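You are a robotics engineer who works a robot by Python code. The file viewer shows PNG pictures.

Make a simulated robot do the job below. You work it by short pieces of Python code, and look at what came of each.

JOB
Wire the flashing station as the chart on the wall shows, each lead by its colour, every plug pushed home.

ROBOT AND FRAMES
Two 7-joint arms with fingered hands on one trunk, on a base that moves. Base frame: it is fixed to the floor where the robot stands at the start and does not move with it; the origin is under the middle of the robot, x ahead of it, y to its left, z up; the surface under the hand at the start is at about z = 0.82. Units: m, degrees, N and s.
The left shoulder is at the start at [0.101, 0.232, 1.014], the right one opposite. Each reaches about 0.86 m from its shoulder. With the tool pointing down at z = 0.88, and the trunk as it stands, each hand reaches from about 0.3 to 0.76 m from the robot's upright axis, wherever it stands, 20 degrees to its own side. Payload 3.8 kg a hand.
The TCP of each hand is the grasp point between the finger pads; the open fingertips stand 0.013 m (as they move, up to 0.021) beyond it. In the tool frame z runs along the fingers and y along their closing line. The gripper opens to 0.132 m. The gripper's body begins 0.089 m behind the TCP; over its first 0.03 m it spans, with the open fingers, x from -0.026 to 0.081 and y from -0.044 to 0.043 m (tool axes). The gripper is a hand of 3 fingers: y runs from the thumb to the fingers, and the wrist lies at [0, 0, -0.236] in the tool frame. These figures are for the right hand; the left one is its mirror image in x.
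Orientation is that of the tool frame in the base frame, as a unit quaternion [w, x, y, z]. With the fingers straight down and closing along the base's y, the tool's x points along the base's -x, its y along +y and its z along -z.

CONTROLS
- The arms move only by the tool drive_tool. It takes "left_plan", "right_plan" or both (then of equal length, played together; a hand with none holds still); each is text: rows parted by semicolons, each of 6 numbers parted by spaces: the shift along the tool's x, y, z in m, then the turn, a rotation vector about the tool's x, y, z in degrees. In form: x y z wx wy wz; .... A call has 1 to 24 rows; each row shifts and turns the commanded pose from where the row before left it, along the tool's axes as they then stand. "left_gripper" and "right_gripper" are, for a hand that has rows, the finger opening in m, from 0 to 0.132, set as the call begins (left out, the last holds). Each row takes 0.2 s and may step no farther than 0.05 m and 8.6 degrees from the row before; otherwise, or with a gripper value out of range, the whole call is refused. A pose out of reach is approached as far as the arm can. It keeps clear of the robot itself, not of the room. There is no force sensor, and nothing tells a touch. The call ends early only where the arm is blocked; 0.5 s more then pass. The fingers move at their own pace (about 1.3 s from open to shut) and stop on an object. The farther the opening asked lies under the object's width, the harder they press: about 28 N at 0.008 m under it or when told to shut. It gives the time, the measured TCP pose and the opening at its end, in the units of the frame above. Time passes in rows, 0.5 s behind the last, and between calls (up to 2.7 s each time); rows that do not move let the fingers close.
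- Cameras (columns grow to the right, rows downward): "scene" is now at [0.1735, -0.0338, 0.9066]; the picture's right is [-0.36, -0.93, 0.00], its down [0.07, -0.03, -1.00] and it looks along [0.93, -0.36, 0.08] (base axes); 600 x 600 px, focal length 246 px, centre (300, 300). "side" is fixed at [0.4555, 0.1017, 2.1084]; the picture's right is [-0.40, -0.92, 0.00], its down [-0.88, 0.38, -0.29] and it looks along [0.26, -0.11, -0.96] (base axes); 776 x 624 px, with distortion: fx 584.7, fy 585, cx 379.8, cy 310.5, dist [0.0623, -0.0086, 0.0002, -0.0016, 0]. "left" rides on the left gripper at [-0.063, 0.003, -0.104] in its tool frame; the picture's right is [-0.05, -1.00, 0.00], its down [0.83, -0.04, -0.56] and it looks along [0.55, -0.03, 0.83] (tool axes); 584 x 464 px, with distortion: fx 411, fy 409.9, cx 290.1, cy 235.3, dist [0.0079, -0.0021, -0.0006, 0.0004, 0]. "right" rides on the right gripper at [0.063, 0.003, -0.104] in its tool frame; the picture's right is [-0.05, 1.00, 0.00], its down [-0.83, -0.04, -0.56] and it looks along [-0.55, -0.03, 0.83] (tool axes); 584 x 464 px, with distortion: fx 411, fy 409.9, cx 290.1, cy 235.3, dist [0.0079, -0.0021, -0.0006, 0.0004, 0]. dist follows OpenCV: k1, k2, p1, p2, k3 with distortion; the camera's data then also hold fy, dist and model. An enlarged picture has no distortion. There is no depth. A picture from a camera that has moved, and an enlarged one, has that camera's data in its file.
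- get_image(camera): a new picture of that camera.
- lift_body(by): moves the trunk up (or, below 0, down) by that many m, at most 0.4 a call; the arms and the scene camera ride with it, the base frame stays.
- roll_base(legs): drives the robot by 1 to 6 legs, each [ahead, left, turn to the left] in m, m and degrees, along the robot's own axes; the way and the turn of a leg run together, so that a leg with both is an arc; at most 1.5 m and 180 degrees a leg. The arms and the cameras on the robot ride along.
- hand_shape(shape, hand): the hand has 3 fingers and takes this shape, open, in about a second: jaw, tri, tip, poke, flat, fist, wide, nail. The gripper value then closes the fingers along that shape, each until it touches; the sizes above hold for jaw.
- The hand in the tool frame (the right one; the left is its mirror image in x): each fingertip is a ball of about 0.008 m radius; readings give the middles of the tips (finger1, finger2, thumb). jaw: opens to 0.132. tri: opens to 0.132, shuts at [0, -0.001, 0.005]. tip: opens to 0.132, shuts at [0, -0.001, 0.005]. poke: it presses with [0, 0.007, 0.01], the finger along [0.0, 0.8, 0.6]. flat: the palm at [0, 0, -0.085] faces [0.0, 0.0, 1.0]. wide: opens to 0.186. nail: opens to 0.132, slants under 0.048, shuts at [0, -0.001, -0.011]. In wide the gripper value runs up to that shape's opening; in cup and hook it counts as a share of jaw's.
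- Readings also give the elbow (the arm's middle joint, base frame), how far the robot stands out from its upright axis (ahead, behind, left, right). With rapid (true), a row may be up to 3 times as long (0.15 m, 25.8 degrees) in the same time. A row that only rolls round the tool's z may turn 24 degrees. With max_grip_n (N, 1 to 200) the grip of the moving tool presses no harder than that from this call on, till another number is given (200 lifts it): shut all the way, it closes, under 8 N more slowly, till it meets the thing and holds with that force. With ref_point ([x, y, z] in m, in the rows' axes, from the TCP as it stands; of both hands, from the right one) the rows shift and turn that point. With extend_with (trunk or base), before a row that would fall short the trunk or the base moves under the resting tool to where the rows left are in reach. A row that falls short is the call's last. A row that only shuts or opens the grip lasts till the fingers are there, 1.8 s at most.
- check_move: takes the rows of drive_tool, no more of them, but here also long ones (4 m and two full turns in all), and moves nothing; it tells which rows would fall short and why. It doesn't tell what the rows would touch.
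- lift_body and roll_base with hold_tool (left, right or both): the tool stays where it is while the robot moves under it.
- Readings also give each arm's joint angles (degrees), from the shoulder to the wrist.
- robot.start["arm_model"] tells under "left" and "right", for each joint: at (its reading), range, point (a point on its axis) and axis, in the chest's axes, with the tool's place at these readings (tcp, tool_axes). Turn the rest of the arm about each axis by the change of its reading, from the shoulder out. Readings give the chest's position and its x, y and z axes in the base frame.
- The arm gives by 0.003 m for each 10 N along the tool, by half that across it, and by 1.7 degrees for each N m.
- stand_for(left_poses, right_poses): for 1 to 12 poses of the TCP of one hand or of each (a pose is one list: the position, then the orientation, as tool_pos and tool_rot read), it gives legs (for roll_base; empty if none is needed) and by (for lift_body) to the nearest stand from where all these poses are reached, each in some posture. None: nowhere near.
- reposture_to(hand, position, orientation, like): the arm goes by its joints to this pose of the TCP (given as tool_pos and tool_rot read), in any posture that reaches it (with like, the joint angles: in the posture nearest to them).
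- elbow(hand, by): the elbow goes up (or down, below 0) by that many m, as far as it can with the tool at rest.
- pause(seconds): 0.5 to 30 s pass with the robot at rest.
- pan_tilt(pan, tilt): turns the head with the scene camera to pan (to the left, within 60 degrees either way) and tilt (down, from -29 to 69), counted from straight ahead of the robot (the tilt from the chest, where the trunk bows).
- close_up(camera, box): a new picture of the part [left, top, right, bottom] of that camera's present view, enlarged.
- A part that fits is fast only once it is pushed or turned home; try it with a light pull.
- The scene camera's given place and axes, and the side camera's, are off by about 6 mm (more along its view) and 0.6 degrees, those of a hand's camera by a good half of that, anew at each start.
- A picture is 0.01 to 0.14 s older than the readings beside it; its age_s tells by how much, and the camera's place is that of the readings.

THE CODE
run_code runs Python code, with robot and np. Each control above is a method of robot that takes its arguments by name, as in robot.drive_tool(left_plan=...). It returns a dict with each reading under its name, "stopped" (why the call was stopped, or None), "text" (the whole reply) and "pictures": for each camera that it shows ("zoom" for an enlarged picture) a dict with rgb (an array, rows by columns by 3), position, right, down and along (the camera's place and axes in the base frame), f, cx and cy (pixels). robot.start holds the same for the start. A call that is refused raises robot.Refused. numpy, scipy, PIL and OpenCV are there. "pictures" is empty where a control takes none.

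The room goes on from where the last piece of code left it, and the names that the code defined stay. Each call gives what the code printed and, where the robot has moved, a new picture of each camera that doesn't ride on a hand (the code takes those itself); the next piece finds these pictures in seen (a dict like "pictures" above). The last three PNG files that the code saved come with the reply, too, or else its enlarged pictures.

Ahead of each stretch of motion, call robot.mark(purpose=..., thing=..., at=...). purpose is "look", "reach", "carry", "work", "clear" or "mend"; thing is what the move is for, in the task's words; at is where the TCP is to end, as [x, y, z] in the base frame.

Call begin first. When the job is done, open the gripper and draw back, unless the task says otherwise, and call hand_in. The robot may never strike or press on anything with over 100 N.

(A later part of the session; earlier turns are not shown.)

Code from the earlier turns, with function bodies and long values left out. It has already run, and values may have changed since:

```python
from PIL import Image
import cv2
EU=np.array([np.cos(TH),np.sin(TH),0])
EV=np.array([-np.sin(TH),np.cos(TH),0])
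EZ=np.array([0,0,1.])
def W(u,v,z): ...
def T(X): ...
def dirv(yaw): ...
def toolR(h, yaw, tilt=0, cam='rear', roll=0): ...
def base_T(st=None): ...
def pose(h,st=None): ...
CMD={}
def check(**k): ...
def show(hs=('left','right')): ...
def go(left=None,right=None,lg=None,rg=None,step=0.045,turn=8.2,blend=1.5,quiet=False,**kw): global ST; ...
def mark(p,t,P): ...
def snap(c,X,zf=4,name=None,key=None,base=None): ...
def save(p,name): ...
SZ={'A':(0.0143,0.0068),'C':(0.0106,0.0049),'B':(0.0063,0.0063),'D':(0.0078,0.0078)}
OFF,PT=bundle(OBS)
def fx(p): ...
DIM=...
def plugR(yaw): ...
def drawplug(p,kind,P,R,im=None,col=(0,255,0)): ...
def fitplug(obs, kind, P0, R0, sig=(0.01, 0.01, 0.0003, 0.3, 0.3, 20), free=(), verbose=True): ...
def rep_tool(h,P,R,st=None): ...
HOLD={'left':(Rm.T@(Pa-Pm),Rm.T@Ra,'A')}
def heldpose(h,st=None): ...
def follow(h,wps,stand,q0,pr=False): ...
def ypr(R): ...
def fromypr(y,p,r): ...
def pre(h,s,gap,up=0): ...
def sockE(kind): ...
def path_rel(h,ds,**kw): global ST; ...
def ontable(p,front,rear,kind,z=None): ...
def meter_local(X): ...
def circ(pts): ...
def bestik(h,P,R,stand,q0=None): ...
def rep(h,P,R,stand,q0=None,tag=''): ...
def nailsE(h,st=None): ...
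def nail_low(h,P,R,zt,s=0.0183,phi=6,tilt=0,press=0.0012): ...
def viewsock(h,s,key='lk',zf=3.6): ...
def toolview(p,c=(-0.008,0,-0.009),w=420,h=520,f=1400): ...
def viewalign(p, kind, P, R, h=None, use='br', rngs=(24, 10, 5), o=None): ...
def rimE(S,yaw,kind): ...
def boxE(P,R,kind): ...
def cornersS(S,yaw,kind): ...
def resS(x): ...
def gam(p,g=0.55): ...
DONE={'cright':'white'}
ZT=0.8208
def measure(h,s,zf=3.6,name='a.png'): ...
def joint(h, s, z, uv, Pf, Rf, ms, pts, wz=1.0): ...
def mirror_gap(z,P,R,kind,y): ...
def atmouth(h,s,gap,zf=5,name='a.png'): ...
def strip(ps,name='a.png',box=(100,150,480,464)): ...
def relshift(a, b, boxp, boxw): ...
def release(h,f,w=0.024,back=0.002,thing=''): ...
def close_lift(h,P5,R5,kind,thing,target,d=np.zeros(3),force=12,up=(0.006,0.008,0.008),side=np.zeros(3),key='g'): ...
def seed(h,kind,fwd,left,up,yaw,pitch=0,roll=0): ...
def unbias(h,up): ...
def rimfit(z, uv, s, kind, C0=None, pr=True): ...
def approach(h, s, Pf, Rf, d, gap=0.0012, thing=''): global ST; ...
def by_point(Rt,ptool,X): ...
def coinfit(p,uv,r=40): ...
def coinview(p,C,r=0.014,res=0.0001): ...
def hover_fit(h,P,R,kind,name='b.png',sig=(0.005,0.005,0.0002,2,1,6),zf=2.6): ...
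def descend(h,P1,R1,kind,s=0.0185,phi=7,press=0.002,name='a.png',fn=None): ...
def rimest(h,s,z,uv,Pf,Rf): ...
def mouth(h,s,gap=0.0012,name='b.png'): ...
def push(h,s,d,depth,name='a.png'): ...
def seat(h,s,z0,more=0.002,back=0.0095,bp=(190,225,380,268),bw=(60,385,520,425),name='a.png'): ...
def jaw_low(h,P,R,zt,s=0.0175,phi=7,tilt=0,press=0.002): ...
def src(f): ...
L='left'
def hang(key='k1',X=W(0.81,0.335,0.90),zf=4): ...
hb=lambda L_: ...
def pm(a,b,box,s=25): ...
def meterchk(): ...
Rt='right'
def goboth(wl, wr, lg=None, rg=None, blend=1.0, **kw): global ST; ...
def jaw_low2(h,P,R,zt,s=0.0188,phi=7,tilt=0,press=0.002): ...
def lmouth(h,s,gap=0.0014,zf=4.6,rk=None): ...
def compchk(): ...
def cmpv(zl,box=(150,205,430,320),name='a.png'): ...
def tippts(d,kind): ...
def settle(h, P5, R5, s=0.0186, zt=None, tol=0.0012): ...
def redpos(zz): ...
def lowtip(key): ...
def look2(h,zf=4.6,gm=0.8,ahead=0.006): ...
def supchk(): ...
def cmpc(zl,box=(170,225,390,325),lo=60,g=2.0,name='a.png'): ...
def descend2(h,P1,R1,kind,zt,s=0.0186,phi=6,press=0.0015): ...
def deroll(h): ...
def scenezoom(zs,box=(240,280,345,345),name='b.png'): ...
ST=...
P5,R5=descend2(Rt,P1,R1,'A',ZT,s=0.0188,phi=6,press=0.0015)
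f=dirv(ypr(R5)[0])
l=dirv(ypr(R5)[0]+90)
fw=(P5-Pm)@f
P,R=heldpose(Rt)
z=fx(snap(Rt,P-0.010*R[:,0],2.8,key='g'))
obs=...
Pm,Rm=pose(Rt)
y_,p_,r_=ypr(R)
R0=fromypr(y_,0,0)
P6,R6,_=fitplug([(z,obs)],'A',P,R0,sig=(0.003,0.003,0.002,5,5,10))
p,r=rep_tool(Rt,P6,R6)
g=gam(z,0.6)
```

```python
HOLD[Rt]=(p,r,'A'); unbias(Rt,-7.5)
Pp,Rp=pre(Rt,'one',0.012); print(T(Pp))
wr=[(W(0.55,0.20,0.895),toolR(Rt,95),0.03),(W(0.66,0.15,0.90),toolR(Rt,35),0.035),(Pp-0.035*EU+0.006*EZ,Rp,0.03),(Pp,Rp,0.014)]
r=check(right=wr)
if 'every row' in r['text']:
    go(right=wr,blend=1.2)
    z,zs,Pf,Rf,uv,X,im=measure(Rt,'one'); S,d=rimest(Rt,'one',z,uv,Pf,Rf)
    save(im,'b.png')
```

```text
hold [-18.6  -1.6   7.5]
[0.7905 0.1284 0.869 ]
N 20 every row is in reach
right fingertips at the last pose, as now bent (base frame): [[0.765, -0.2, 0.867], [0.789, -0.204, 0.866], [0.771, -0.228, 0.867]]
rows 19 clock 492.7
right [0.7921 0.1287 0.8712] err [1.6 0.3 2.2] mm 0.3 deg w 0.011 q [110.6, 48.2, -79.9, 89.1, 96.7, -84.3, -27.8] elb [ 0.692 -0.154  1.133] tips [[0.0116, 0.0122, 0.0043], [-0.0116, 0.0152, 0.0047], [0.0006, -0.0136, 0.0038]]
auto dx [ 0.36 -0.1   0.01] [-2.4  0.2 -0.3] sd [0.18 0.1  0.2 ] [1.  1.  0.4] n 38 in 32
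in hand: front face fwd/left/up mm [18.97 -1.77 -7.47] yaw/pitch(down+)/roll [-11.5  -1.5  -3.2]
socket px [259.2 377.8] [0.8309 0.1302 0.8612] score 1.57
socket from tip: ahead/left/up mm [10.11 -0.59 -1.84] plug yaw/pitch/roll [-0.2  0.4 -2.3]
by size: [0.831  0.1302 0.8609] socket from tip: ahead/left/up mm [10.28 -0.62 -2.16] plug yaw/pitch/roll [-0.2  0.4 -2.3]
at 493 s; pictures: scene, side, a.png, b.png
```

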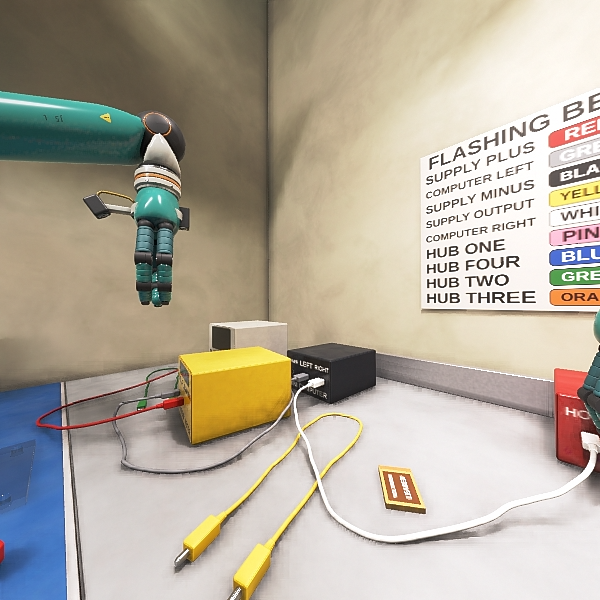

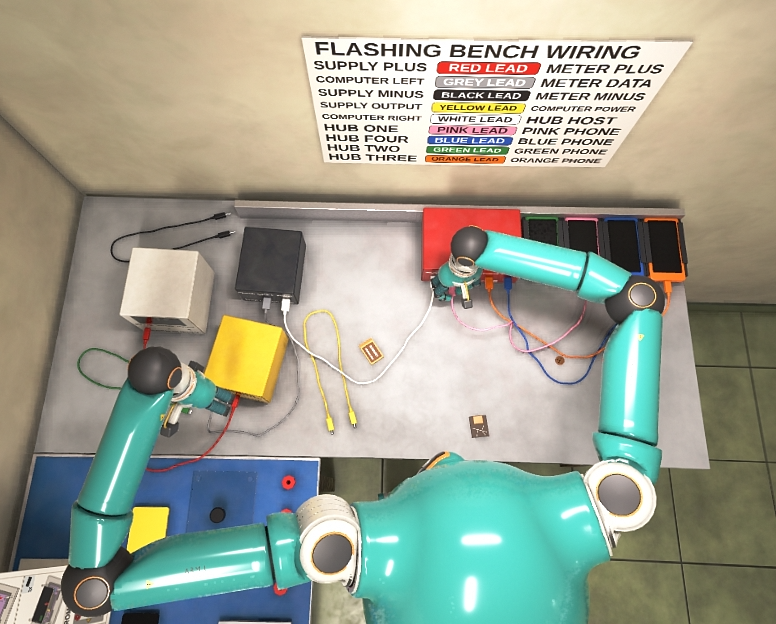

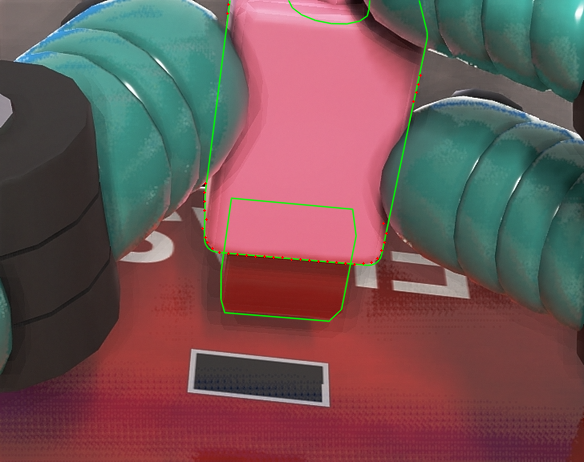

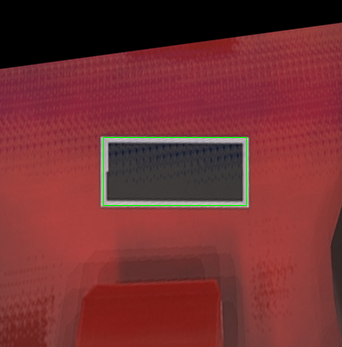

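```python
d=np.array([0.0102,-0.0006,-0.002])
S=approach(Rt,'one',Pf,Rf,d,gap=0.0018,thing='pink lead into hub ONE')
za,zs,P,R,d1,d2=mouth(Rt,'one',gap=0.0018)
```

```text
right [0.8004 0.1276 0.8685] err [1.6 0.1 1.8] mm 0.3 deg w 0.011 q [109.5, 49.2, -79.1, 88.5, 96.6, -82.6, -29.5] elb [ 0.689 -0.158  1.13 ] tips [[0.0116, 0.0122, 0.0043], [-0.0116, 0.0152, 0.0047], [0.0006, -0.0136, 0.0038]]
shift [-0.1  0.2] n 51 in 42
score 1.37
socket from tip: ahead/left/up mm [1.8  0.05 0.65] plug yaw/pitch/roll [-0.1  0.  -0.3]
by size: [0.8314 0.1301 0.8604] socket from tip: ahead/left/up mm [ 2.29  0.11 -0.21] plug yaw/pitch/roll [-0.1  0.  -0.3]
at 493 s; pictures: scene, side, b.png
```

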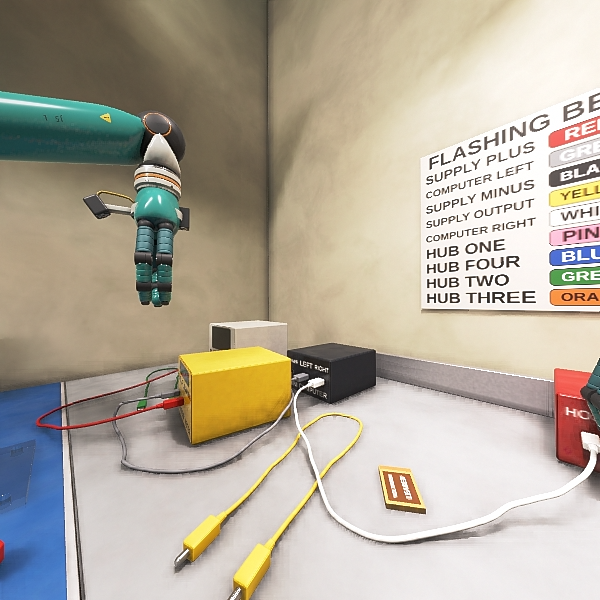

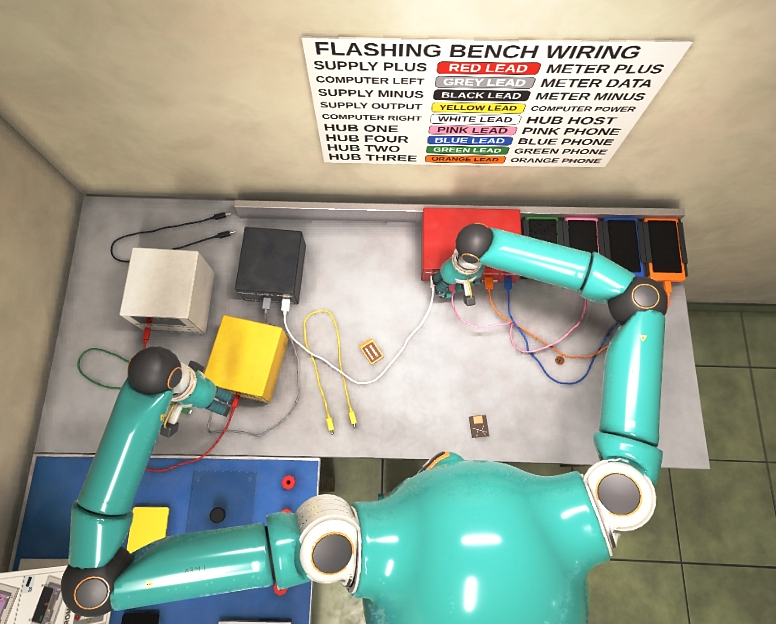

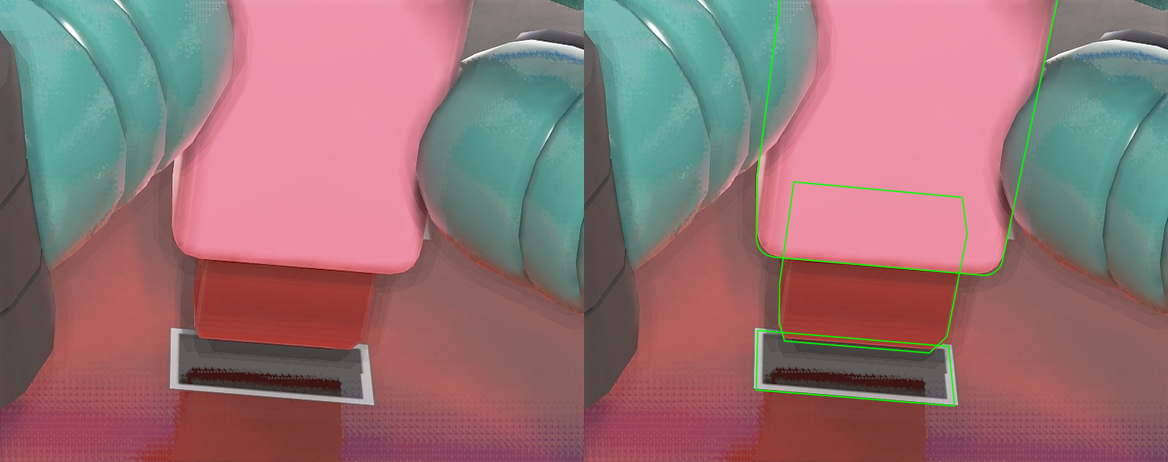

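```python
d=np.array([0.0018,0.0,0.0005]); f_=EU
mark('work','push pink lead home into hub ONE',CMD[Rt][0]+0.017*f_)
z0=push(Rt,'one',d,0.0150)
```

```text
right [0.813  0.1273 0.8686] err [-2.7 -0.1  1.4] mm 0.9 deg w 0.011 q [109.4, 47.7, -78.8, 84.4, 96.9, -83.4, -32.4] elb [ 0.691 -0.149  1.128] tips [[0.0116, 0.0122, 0.0043], [-0.0116, 0.0152, 0.0047], [0.0003, -0.0115, 0.003]]
at 495 s; pictures: scene, side, a.png
```

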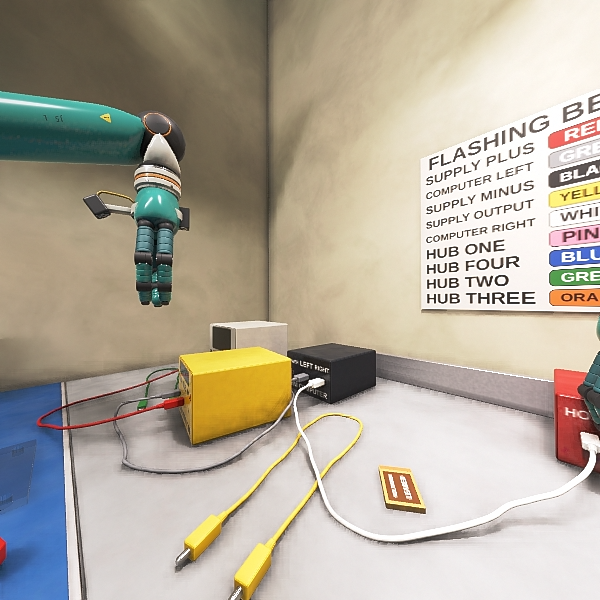

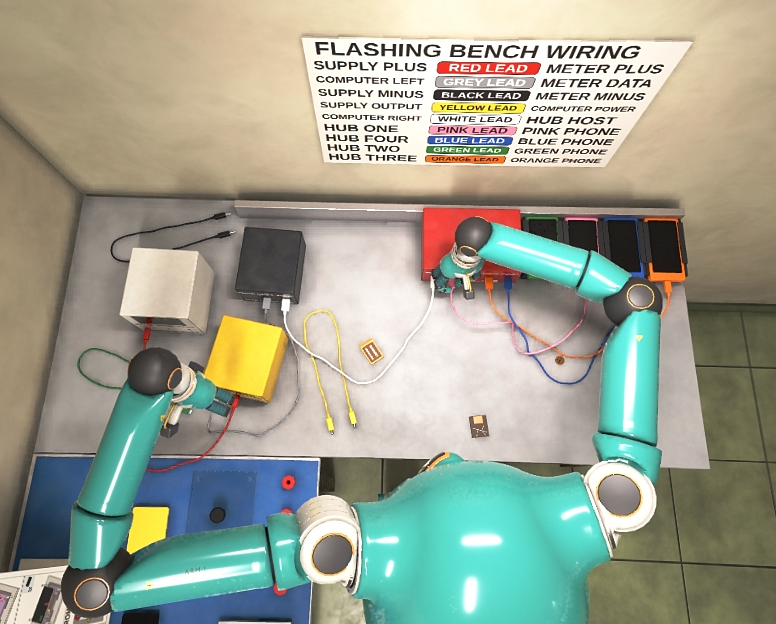

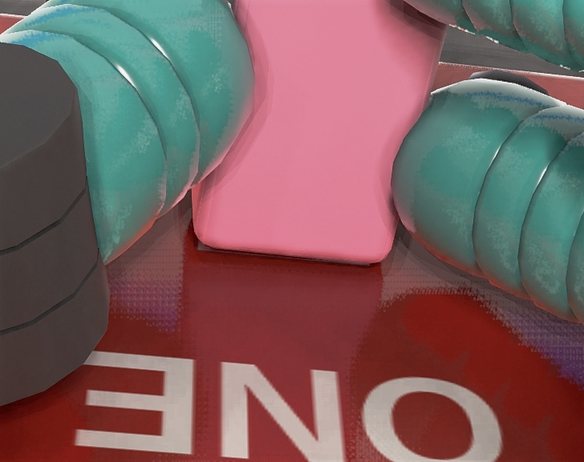

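```python
path_rel(Rt,[0.0035*f_]); show((Rt,))
z1,_=viewsock(Rt,'one',zf=4); cmpv([z0,z1])
print(relshift(z0,z1,(190,215,395,262),(70,345,500,420)))
```

```text
right [0.8137 0.1281 0.8695] err [-5.4  0.7  2.3] mm 0.8 deg w 0.011 q [109.4, 47.5, -78.8, 83.9, 97.0, -83.6, -32.7] elb [ 0.692 -0.152  1.127] tips [[0.0116, 0.0122, 0.0043], [-0.0128, 0.0135, 0.0052], [0.0, -0.0117, 0.004]]
[(np.int64(-2), np.int64(-5), 0.99), (np.int64(-3), np.int64(-9), 0.99)]
at 496 s; pictures: scene, side, a.png
```

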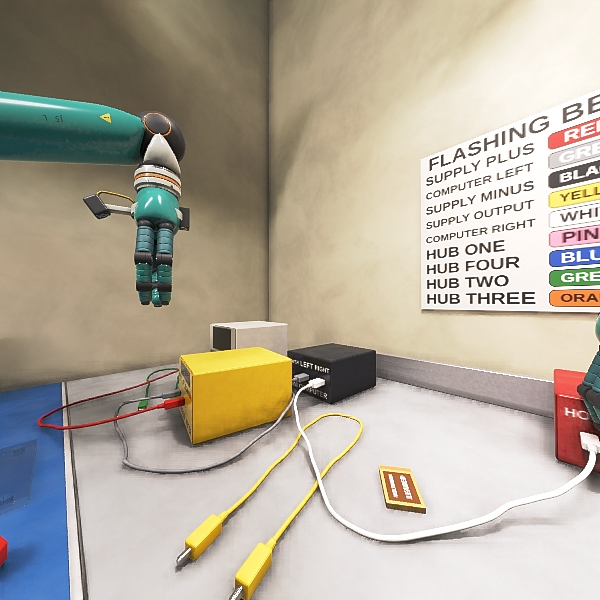

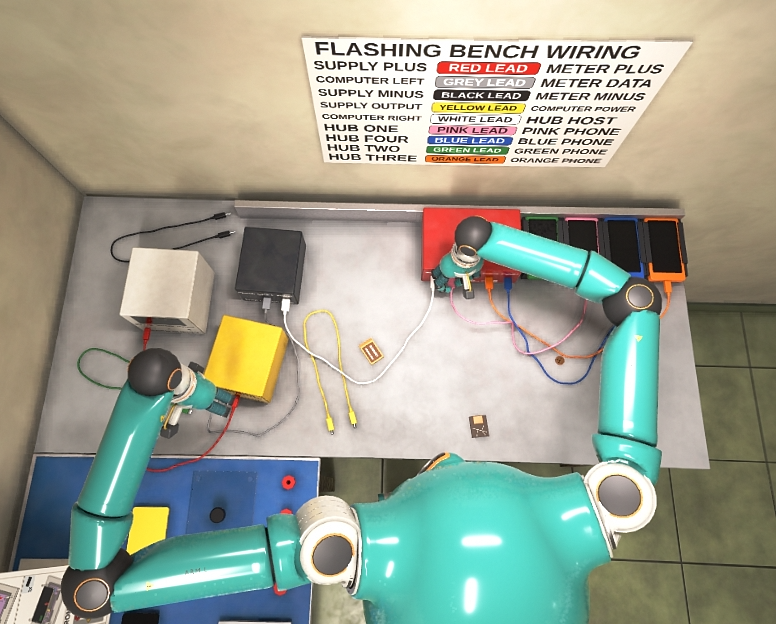

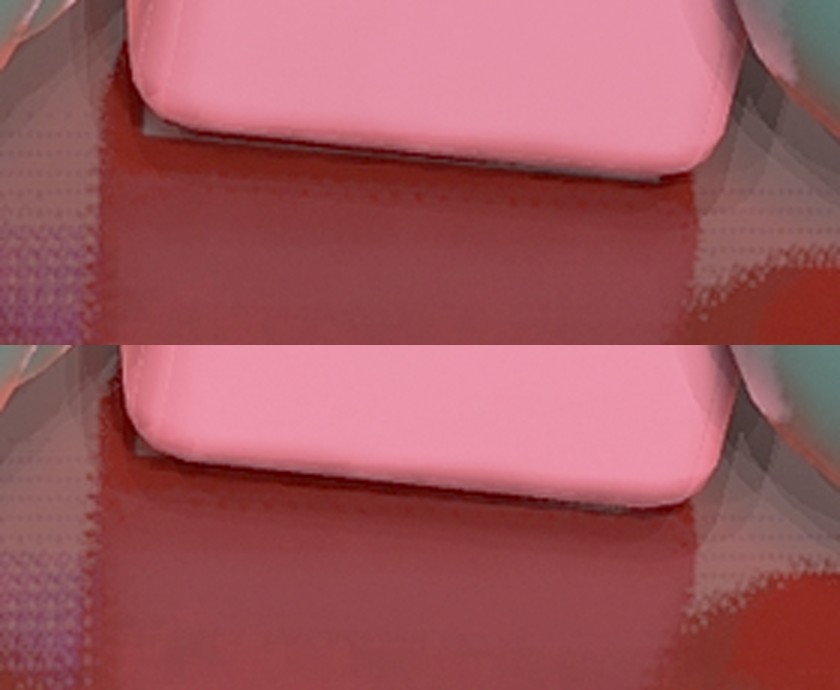

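```python
path_rel(Rt,[0.0025*f_-0.0005*EZ]); show((Rt,))
z2,_=viewsock(Rt,'one',zf=4); cmpv([z1,z2])
print(relshift(z1,z2,(190,210,395,257),(70,335,500,410)))
save(gam(z2,0.7),'b.png'); print(SZ,DIM)
```

```text
right [0.8139 0.1281 0.8696] err [-7.7  0.7  2.9] mm 1.0 deg w 0.011 q [109.4, 47.4, -78.8, 83.6, 97.1, -83.7, -32.9] elb [ 0.692 -0.152  1.127] tips [[0.0116, 0.0122, 0.0043], [-0.0128, 0.0135, 0.0052], [0.0, -0.0117, 0.004]]
[(np.int64(1), np.int64(-1), 1.0), (np.int64(1), np.int64(-2), 1.0)]
{'A': (0.0143, 0.0068), 'C': (0.0106, 0.0049), 'B': (0.0063, 0.0063), 'D': (0.0078, 0.0078)} {'C': {'L': 0.026, 'W': 0.013, 'H': 0.009, 'Lt': 0.007, 'Wt': 0.0083, 'Ht': 0.0026}, 'A': {'L': 0.026, 'W': 0.017, 'H': 0.01, 'Lt': 0.01, 'Wt': 0.012, 'Ht': 0.0045}, 'B': {'L': 0.026, 'W': 0.011, 'H': 0.011, 'Lt': 0.0138, 'Wt': 0.0038, 'Ht': 0.004}, 'D': {'L': 0.026, 'W': 0.012, 'H': 0.011, 'Lt': 0.01, 'Wt': 0.0055, 'Ht': 0.0055}}
at 496 s; pictures: scene, side, a.png, b.png
```

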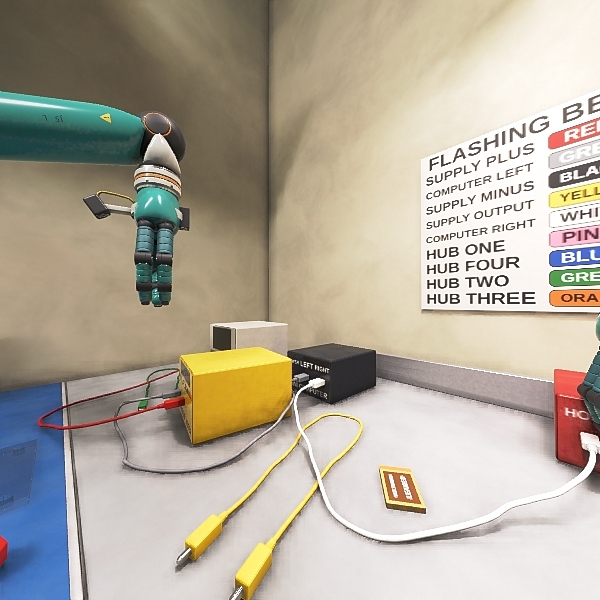

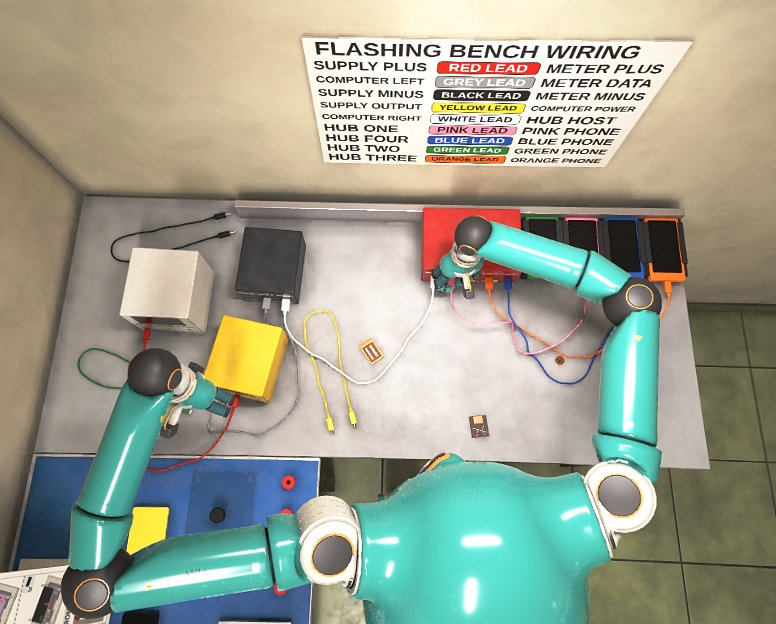

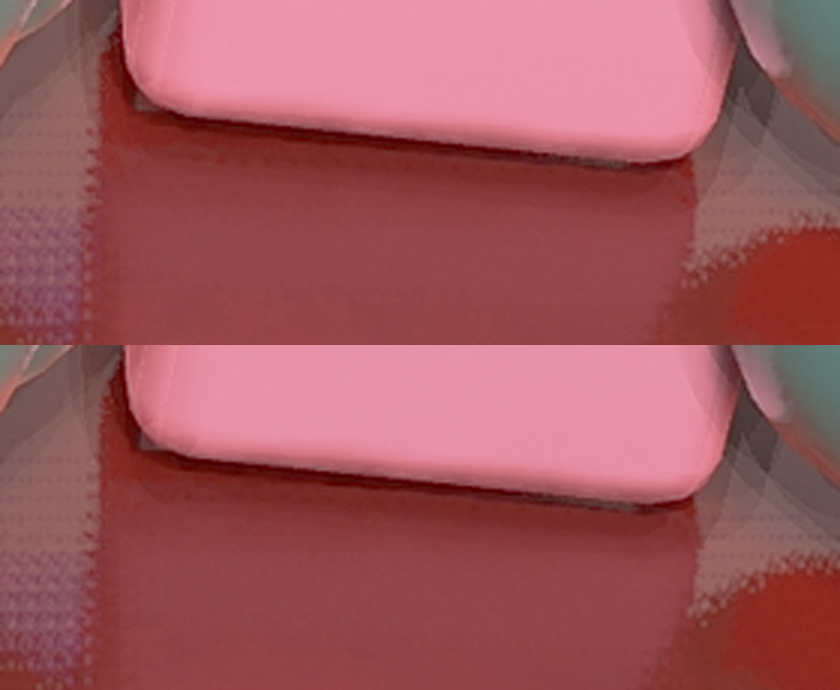

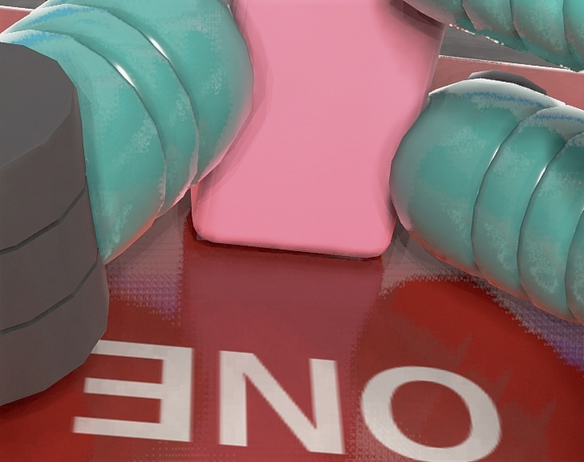

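```python
mark('work','light pull on pink lead in hub ONE',CMD[Rt][0]-0.013*f_)
path_rel(Rt,[-0.0064*f_+0.0002*EZ]*2); show((Rt,))
z3,_=viewsock(Rt,'one',zf=4); cmpv([z2,z3])
print(relshift(z2,z3,(190,210,395,257),(70,335,500,410)))
save(gam(z3,0.7),'b.png')
```

```text
right [0.8121 0.1275 0.8701] err [3.3 0.1 3. ] mm 0.3 deg w 0.0103 q [109.3, 48.4, -78.5, 85.9, 96.4, -83.3, -31.4] elb [ 0.691 -0.152  1.127] tips [[0.0116, 0.012, 0.0052], [-0.0119, 0.0149, 0.0059], [-0.0001, -0.0129, 0.0039]]
[(np.int64(6), np.int64(8), 0.97), (np.int64(13), np.int64(9), 0.96)]
at 497 s; pictures: scene, side, a.png, b.png
```

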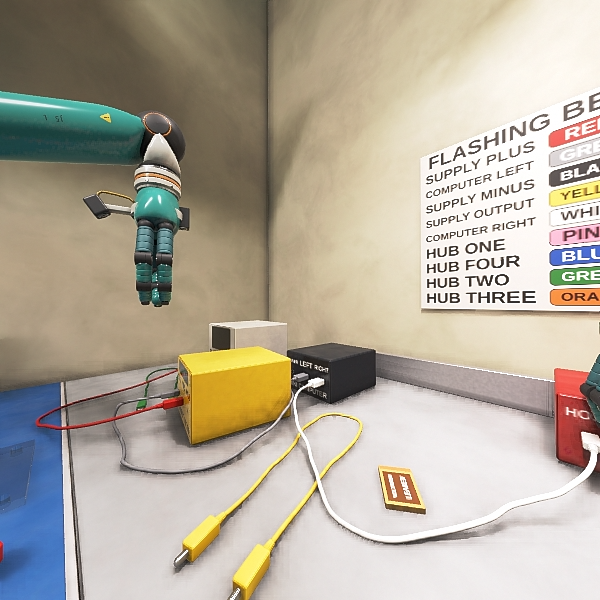

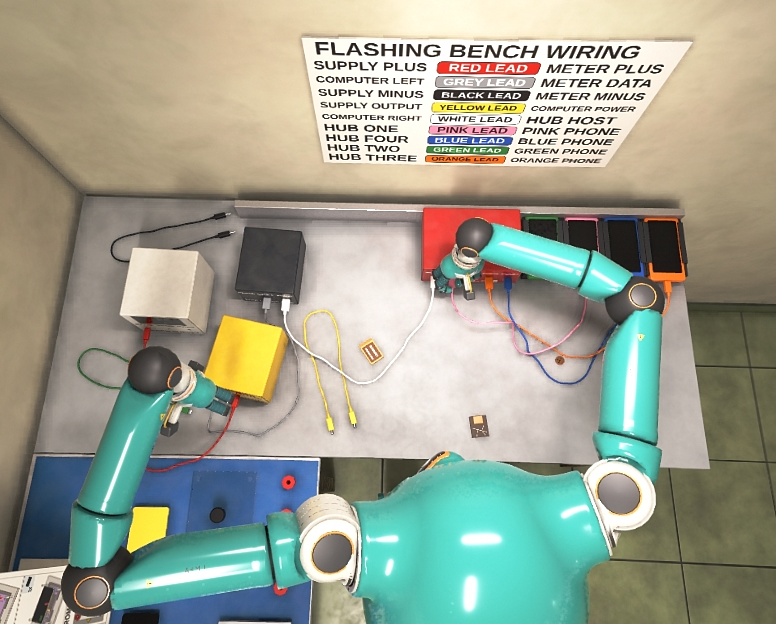

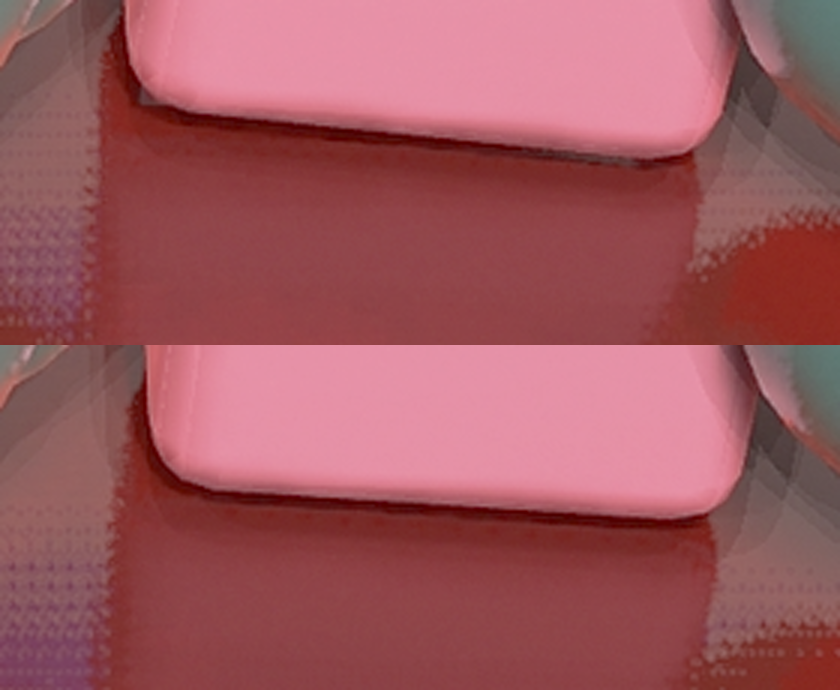

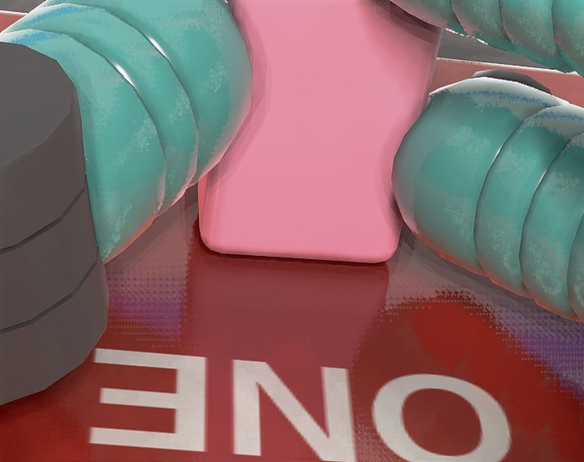

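```python
path_rel(Rt,[-0.0013*f_]); show((Rt,))
z4,_=viewsock(Rt,'one',zf=4); cmpv([z3,z4])
print(relshift(z3,z4,(195,215,400,265),(80,345,510,420)))
zg=snap('side',W(0.56,0.78,0.825),3.2,key='g5'); save(gam(zg,1.0),'b.png')
```

```text
right [0.8118 0.1275 0.8698] err [4.3 0.  2.7] mm 0.2 deg w 0.0102 q [109.2, 48.4, -78.5, 86.1, 96.2, -83.2, -31.2] elb [ 0.69  -0.152  1.127] tips [[0.0116, 0.012, 0.0052], [-0.0119, 0.0149, 0.0059], [-0.0001, -0.0129, 0.0039]]
[(np.int64(-2), np.int64(3), 0.99), (np.int64(-2), np.int64(5), 1.0)]
at 497 s; pictures: scene, side, a.png, b.png
```

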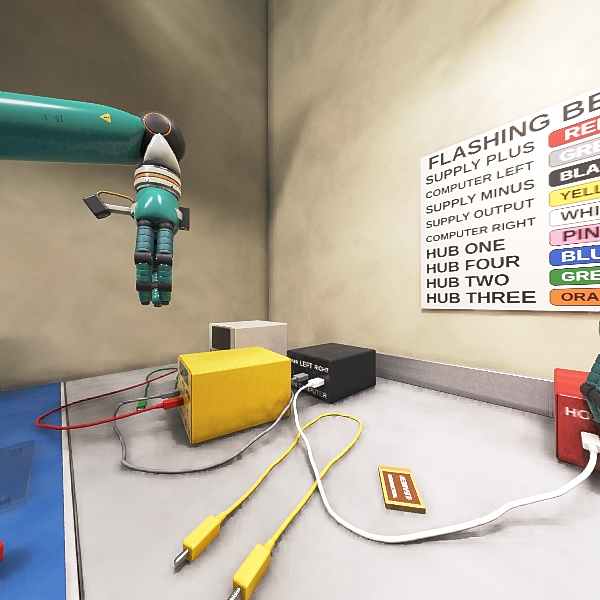

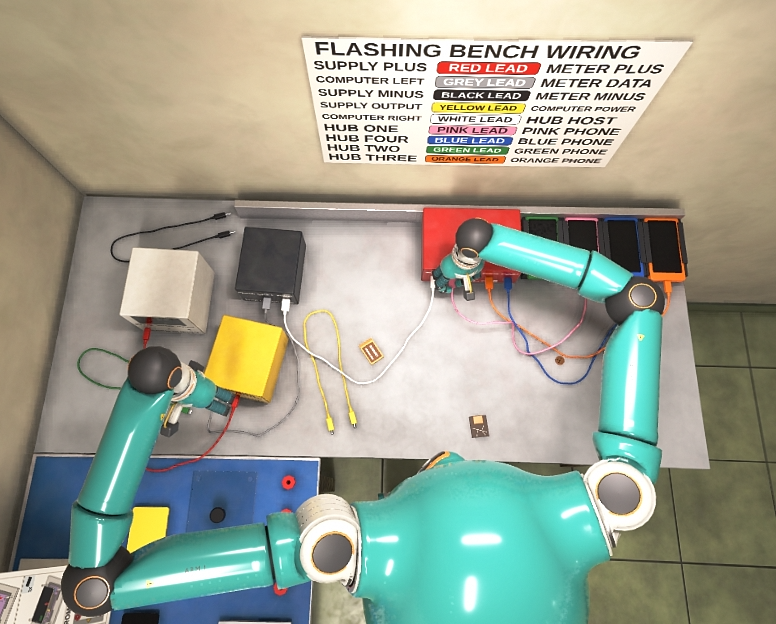

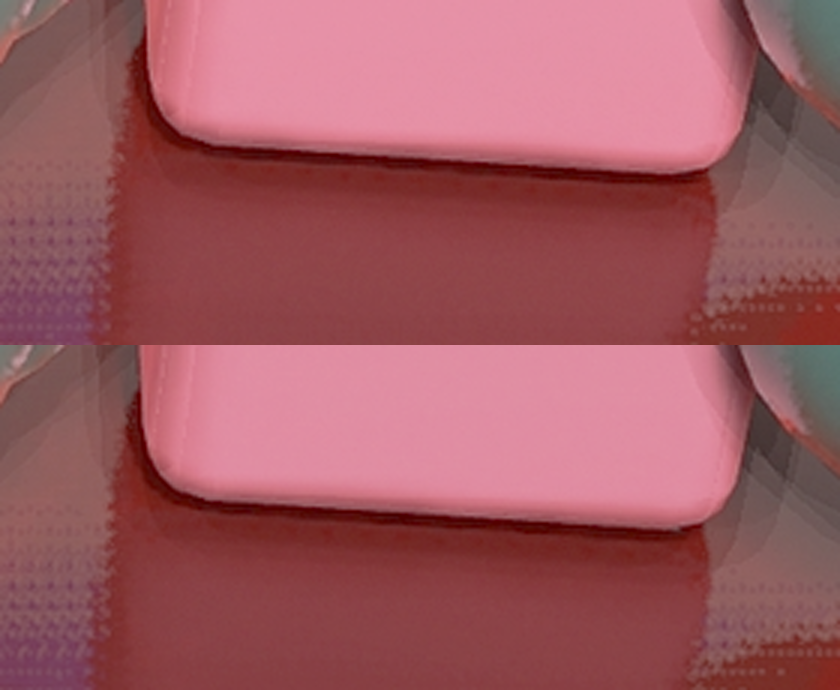

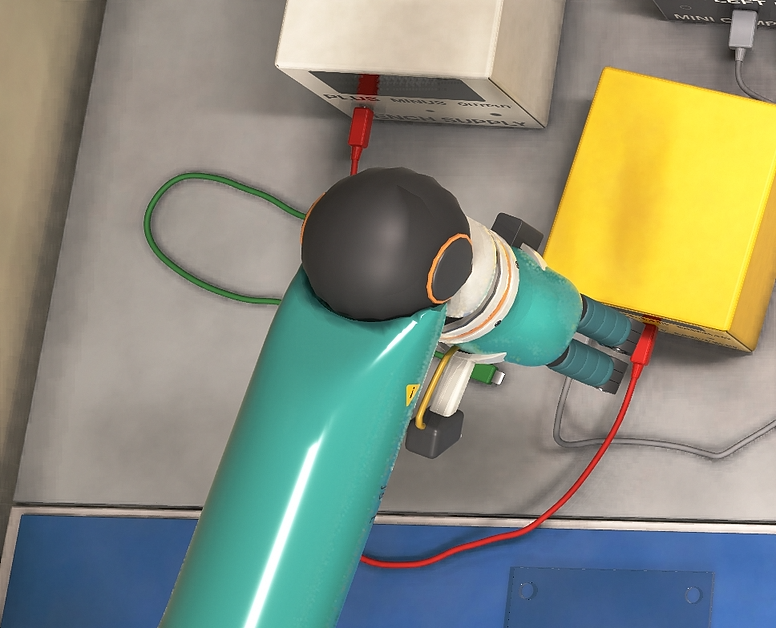

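```python
DONE['one']='pink'
st=tuple(base_T()); qL=ST['left_joint angles']; print(st,qL)
PGA=W(0.572,0.70,ZT+0.005); RGA=plugR(-107); PGC=W(0.527,0.713,ZT+0.0045); RGC=plugR(-108)
for st in [tuple(base_T()),(0.256,0.10,-5)]:
    q=rep(L,*jaw_low2(L,PGA,RGA,ZT),st,qL,'pickA')
    q=rep(L,*nail_low(L,PGC,RGC,ZT),st,qL,'pickC')
    q1=rep(L,W(0.56,0.62,1.50),toolR(L,-70,72),st,q,'high1')
    q2=rep(L,W(0.52,0.26,1.50),toolR(L,-40,72),st,q1,'high2')
    q3=rep(L,W(0.65,0.12,1.15),toolR(L,-25,40),st,q2,'mid')
    rep(L,PT['two']-0.02*EU+0.008*EZ,toolR(L,-10),st,q3,'two')
    rep(L,PT['pgreen']-0.02*EU-0.008*EZ,toolR(L,-6),st,q3,'pgreen')
```

```text
(np.float64(0.25580418489914936), np.float64(0.11940987810094199), np.float64(9.0)) [137.1, 120.7, -96.3, 118.6, -66.6, 101.8, 89.9]
pickA left [0.26 0.12 9.  ] [ 115.  109. -115.   98.  -77.   65.  -26.] err 0.0 mm 0.0 deg margin 32 j3
pickC left [0.26 0.12 9.  ] [ 119.  115. -121.  102.  -79.   63.  -29.] err 0.0 mm 0.0 deg margin 26 j3
high1 left [0.26 0.12 9.  ] [169.  90. -83.  26. -25. 114.  49.] err 13.4 mm 14.5 deg margin 1 j6
high2 left [0.26 0.12 9.  ] [153.  69. -25.  97. -74.  96. 133.] err 0.0 mm 0.0 deg margin 17 j1
mid left [0.26 0.12 9.  ] [130.  43. -50. 122. -95.  96. 166.] err 0.0 mm 0.0 deg margin 6 j7
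two left [0.26 0.12 9.  ] [113.  12. -70.  53. -95.  92. 136.] err 0.0 mm 0.0 deg margin 23 j6
pgreen left [0.26 0.12 9.  ] [125. -19. -86.  11. -76.  75. 131.] err 10.5 mm 10.5 deg margin 4 j2
pickA left [ 0.26  0.1  -5.  ] [  97.  130. -108.   99.  -71.   60.  -36.] err 0.0 mm 0.0 deg margin 17 j2
pickC left [ 0.26  0.1  -5.  ] [  80.  132. -105.  102.  -63.   49.  -44.] err 0.0 mm 0.0 deg margin 15 j2
high1 left [ 0.26  0.1  -5.  ] [ 55. 129.   3.  22.   0. 114.  48.] err 20.2 mm 20.6 deg margin 1 j6
high2 left [ 0.26  0.1  -5.  ] [ 42. 132.  69.  89. -50.  84. 120.] err 0.0 mm 0.0 deg margin 15 j2
mid left [ 0.26  0.1  -5.  ] [-11. 146.  86. 126. -75.  71. 164.] err 0.0 mm 0.0 deg margin 1 j2
two left [ 0.26  0.1  -5.  ] [-65. 146.  84. 109. -89.  36. 151.] err 58.5 mm 35.6 deg margin 1 j1
pgreen left [ 0.26  0.1  -5.  ] [ -65.  146.   81.  116. -100.   17.  169.] err 177.4 mm 52.0 deg margin 1 j2
at 497 s; pictures: none, as the robot has not moved
```

```python
st=tuple(base_T())
Pg,Rg=jaw_low2(L,PGA,RGA,ZT,phi=6)
q0=rep(L,Pg,Rg,st,qL,'pickA')
up=[(Pg,Rg),(W(0.578,0.70,0.88),toolR(L,-110,5)),(W(0.565,0.60,1.02),toolR(L,-80,20)),(W(0.55,0.56,1.16),toolR(L,-45,45)),(W(0.53,0.66,1.38),toolR(L,10,70)),(W(0.53,0.66,1.50),toolR(L,15,75))]
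o=follow(L,up,st,q0,pr=True)
over=[up[-1],(W(0.53,0.30,1.50),toolR(L,-25,75)),(W(0.51,-0.07,1.46),toolR(L,-60,75))]
o2=follow(L,over,st,o[-1,:7],pr=True)
lay=[over[-1],(W(0.515,-0.06,1.39),toolR(L,-60,72)),(W(0.60,0.05,1.27),toolR(L,-50,55)),(W(0.68,0.15,1.10),toolR(L,-35,28)),(W(0.735,0.11,0.93),toolR(L,-15,5)),(PT['two']-0.04*EU+0.008*EZ,toolR(L,-10))]
o3=follow(L,lay,st,o2[-1,:7],pr=True)
for yw in (-110,-130,-150,-170): rep(Rt,W(0.53,-0.04,0.817),toolR(Rt,yw+7),st,[97,60,-79,120,99,-80,100],'pickC %d'%yw)
```

```text
pickA left [0.26 0.12 9.  ] [ 115.  109. -115.   98.  -77.   65.  -25.] err 0.0 mm 0.0 deg margin 32 j3
[0.26 0.12 9.  ] N 23 worst 0.0 0.0 at 23 qmin [ 115.  100. -115.   85. -104.   65.  -25.] qmax [158. 135. -40. 111. -43. 110. 109.]
[[ 115.  109. -115.   98.  -77.   65.  -25.    0.    0.]
 [ 122.  113. -107.   99.  -68.   81.  -15.    0.    0.]
 [ 130.  118.  -98.  105.  -56.   92.   14.    0.    0.]
 [ 135.  126.  -90.  107.  -47.   91.   34.    0.    0.]
 [ 139.  133.  -80.  111.  -43.   86.   57.    0.    0.]
 [ 145.  135.  -69.  109.  -53.   85.   78.    0.    0.]
 [ 145.  130.  -55.  106.  -70.   87.   99.    0.    0.]
 [ 148.  111.  -40.   94.  -92.  102.  109.    0.    0.]]
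[0.26 0.12 9.  ] N 18 worst 0.0 0.0 at 3 qmin [ 155.   26.  -41.   85. -104.   77.  106.] qmax [160. 100. -28. 104. -81. 110. 149.]
[[ 158.  100.  -41.   85. -104.  110.  106.    0.    0.]
 [ 159.   96.  -39.   92.  -93.  110.  116.    0.    0.]
 [ 160.   87.  -36.   99.  -83.  106.  129.    0.    0.]
 [ 157.   73.  -30.  102.  -81.  101.  139.    0.    0.]
 [ 156.   56.  -28.  104.  -87.   95.  147.    0.    0.]
 [ 156.   39.  -30.  100.  -96.   86.  148.    0.    0.]
 [ 155.   26.  -32.   93. -102.   77.  144.    0.    0.]]
[0.26 0.12 9.  ] N 18 worst 0.0 0.0 at 17 qmin [ 112.   14.  -69.   61. -103.   77.  141.] qmax [155.  44. -32. 118. -90.  96. 152.]
[[ 155.   26.  -32.   93. -102.   77.  144.    0.    0.]
 [ 146.   29.  -34.  108. -102.   80.  150.    0.    0.]
 [ 135.   38.  -36.  116.  -95.   86.  148.    0.    0.]
 [ 126.   43.  -42.  118.  -90.   92.  147.    0.    0.]
 [ 119.   42.  -52.  113.  -91.   96.  148.    0.    0.]
 [ 114.   28.  -64.   91.  -94.   96.  152.    0.    0.]
 [ 112.   14.  -69.   61.  -96.   93.  141.    0.    0.]]
pickC -110 right [0.26 0.12 9.  ] [  53.   58.  -32.  143.   87. -114.  109.] err 13.8 mm 14.1 deg margin 1 j6
pickC -130 right [0.26 0.12 9.  ] [  53.   58.  -32.  143.   87. -114.  129.] err 13.8 mm 14.1 deg margin 1 j6
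pickC -150 right [0.26 0.12 9.  ] [  53.   58.  -32.  143.   87. -114.  149.] err 13.8 mm 14.1 deg margin 1 j4
pickC -170 right [0.26 0.12 9.  ] [  53.   58.  -32.  143.   87. -114.  169.] err 13.8 mm 14.1 deg margin 1 j6
at 497 s; pictures: none, as the robot has not moved
```

```python
Pc,Rc=release(Rt,EU,w=0.022,back=0.003,thing='pink lead in hub ONE')
wr=[(Pc+0.04*EZ-0.004*EU,Rc,0.02),(W(0.76,0.06,1.0),toolR(Rt,10)),(W(0.70,-0.20,1.03),toolR(Rt,-10))]
Pg,Rg=jaw_low2(L,PGA+0.002*EU,RGA,ZT,phi=6)
wl=[(Pg+0.14*EZ-0.01*EV,toolR(L,-100)),(Pg+0.05*EZ,Rg,0.025)]
r1=check(right=wr); r2=check(left=wl)
if 'every row' in r1['text'] and 'every row' in r2['text']:
    mark('reach','green lead, large plug',Pg)
    goboth(wl,wr,lg=0.025,blend=1.2)
    z=fx(snap(L,PGA-0.013*RGA[:,0],2.0,key='hv')); save(drawplug(gam(z,0.7),'A',PGA,RGA),'a.png')
    zw=snap('side',W(0.80,0.09,0.86),6,key='p3'); save(gam(zw,1.0),'b.png')
```

```text
N 13 every row is in reach
right fingertips at the last pose, as now bent (base frame): [[0.557, -0.453, 1.027], [0.576, -0.467, 1.027], [0.544, -0.493, 1.028]]
N 16 every row is in reach
left fingertips at the last pose, as now bent (base frame): [[0.823, 0.43, 0.877], [0.806, 0.414, 0.877], [0.839, 0.395, 0.878]]
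rows 15
left [0.5793 0.7176 0.8817] err [ 0.6 -0.6 -0.5] mm 0.3 deg w 0.0258 q [116.3, 111.0, -107.0, 97.8, -75.8, 74.6, -24.9] elb [0.295 0.681 1.19 ] tips [[-0.012, 0.0199, 0.0053], [0.012, 0.0198, 0.0051], [-0.0004, -0.0215, 0.0036]]
right [ 0.7051 -0.2011  1.0349] err [ 5.1 -1.1  4.9] mm 0.4 deg w 0.0217 q [111.1, 107.6, -67.4, 114.5, 112.8, -100.4, -35.5] elb [ 0.485 -0.384  1.21 ] tips [[0.0121, 0.0188, 0.0053], [-0.0115, 0.0193, 0.0047], [-0.0008, -0.0196, 0.0041]]
at 502 s; pictures: scene, side, a.png, b.png
```

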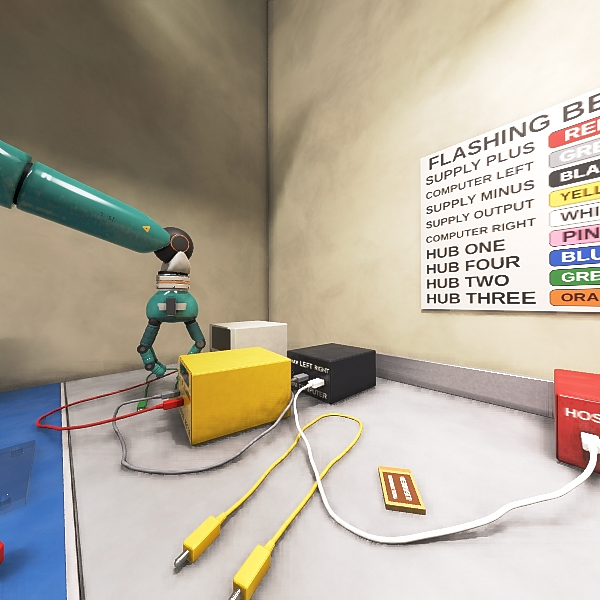

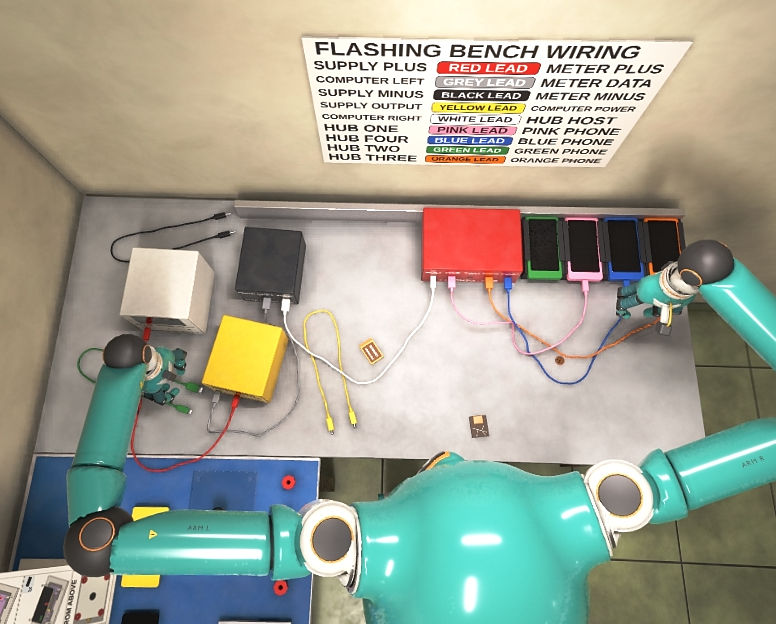

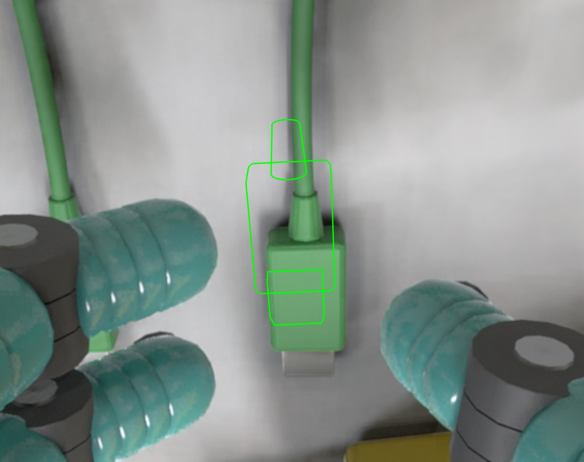

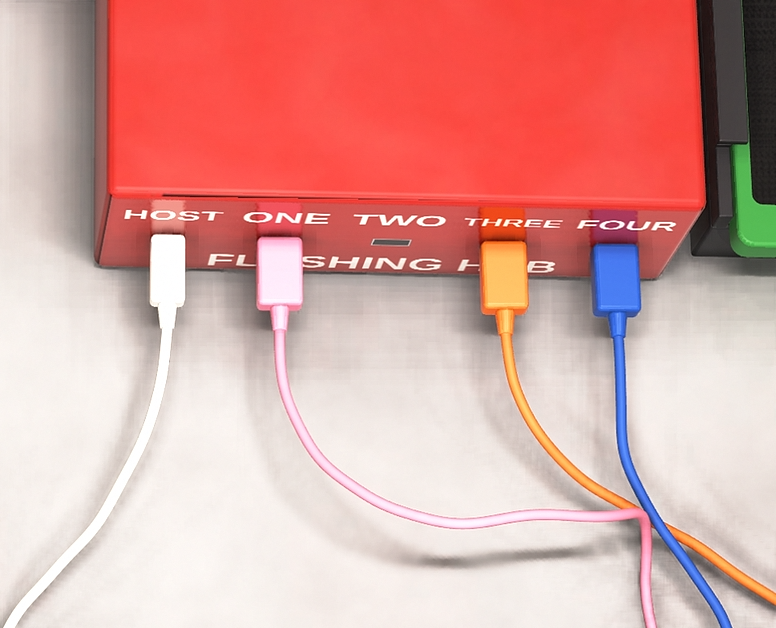

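```python
Pa,Ra=ontable(z,(308,351),(306,244),'A'); print(T(Pa).round(4),ypr(Ra).round(1))
P1,R1=hover_fit(L,Pa,Ra,'A')
```

```text
[0.5697 0.6856 0.8258] [-108.7    0.     0. ]
auto dx [ 0.22  0.08 -0.02] [0.2 0.  0.3] sd [0.19 0.14 0.2 ] [1.5 0.8 0.4] n 83 in 63
[0.5697 0.6854 0.8258] [-108.4    0.     0.2]
at 502 s; pictures: b.png
```

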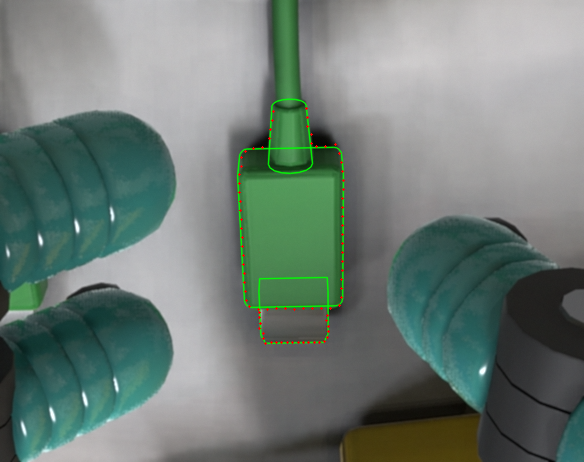

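```python
P5,R5=descend2(L,P1,R1,'A',ZT,s=0.0192,phi=6,press=0.0012)
```

```text
rows 6 clock 503.3
left [0.5743 0.7049 0.8337] err [-0.1  0.4  0.2] mm 0.3 deg w 0.0259 q [111.0, 109.8, -109.5, 101.6, -77.6, 65.4, -23.3] elb [0.302 0.681 1.186] tips [[-0.012, 0.0199, 0.0053], [0.012, 0.0198, 0.0051], [-0.0004, -0.0215, 0.0036]]
auto dx [-1.52  0.24 -0.14] [ 0.2  0.8 -0. ] sd [0.29 0.1  0.37] [1.2 0.8 0.2] n 105 in 83
in hand: front face fwd/left/up mm [18.12  3.93 -8.09] yaw/pitch(down+)/roll [ 5.9  0.9 -0. ]
at 503 s; pictures: scene, side, a.png
```

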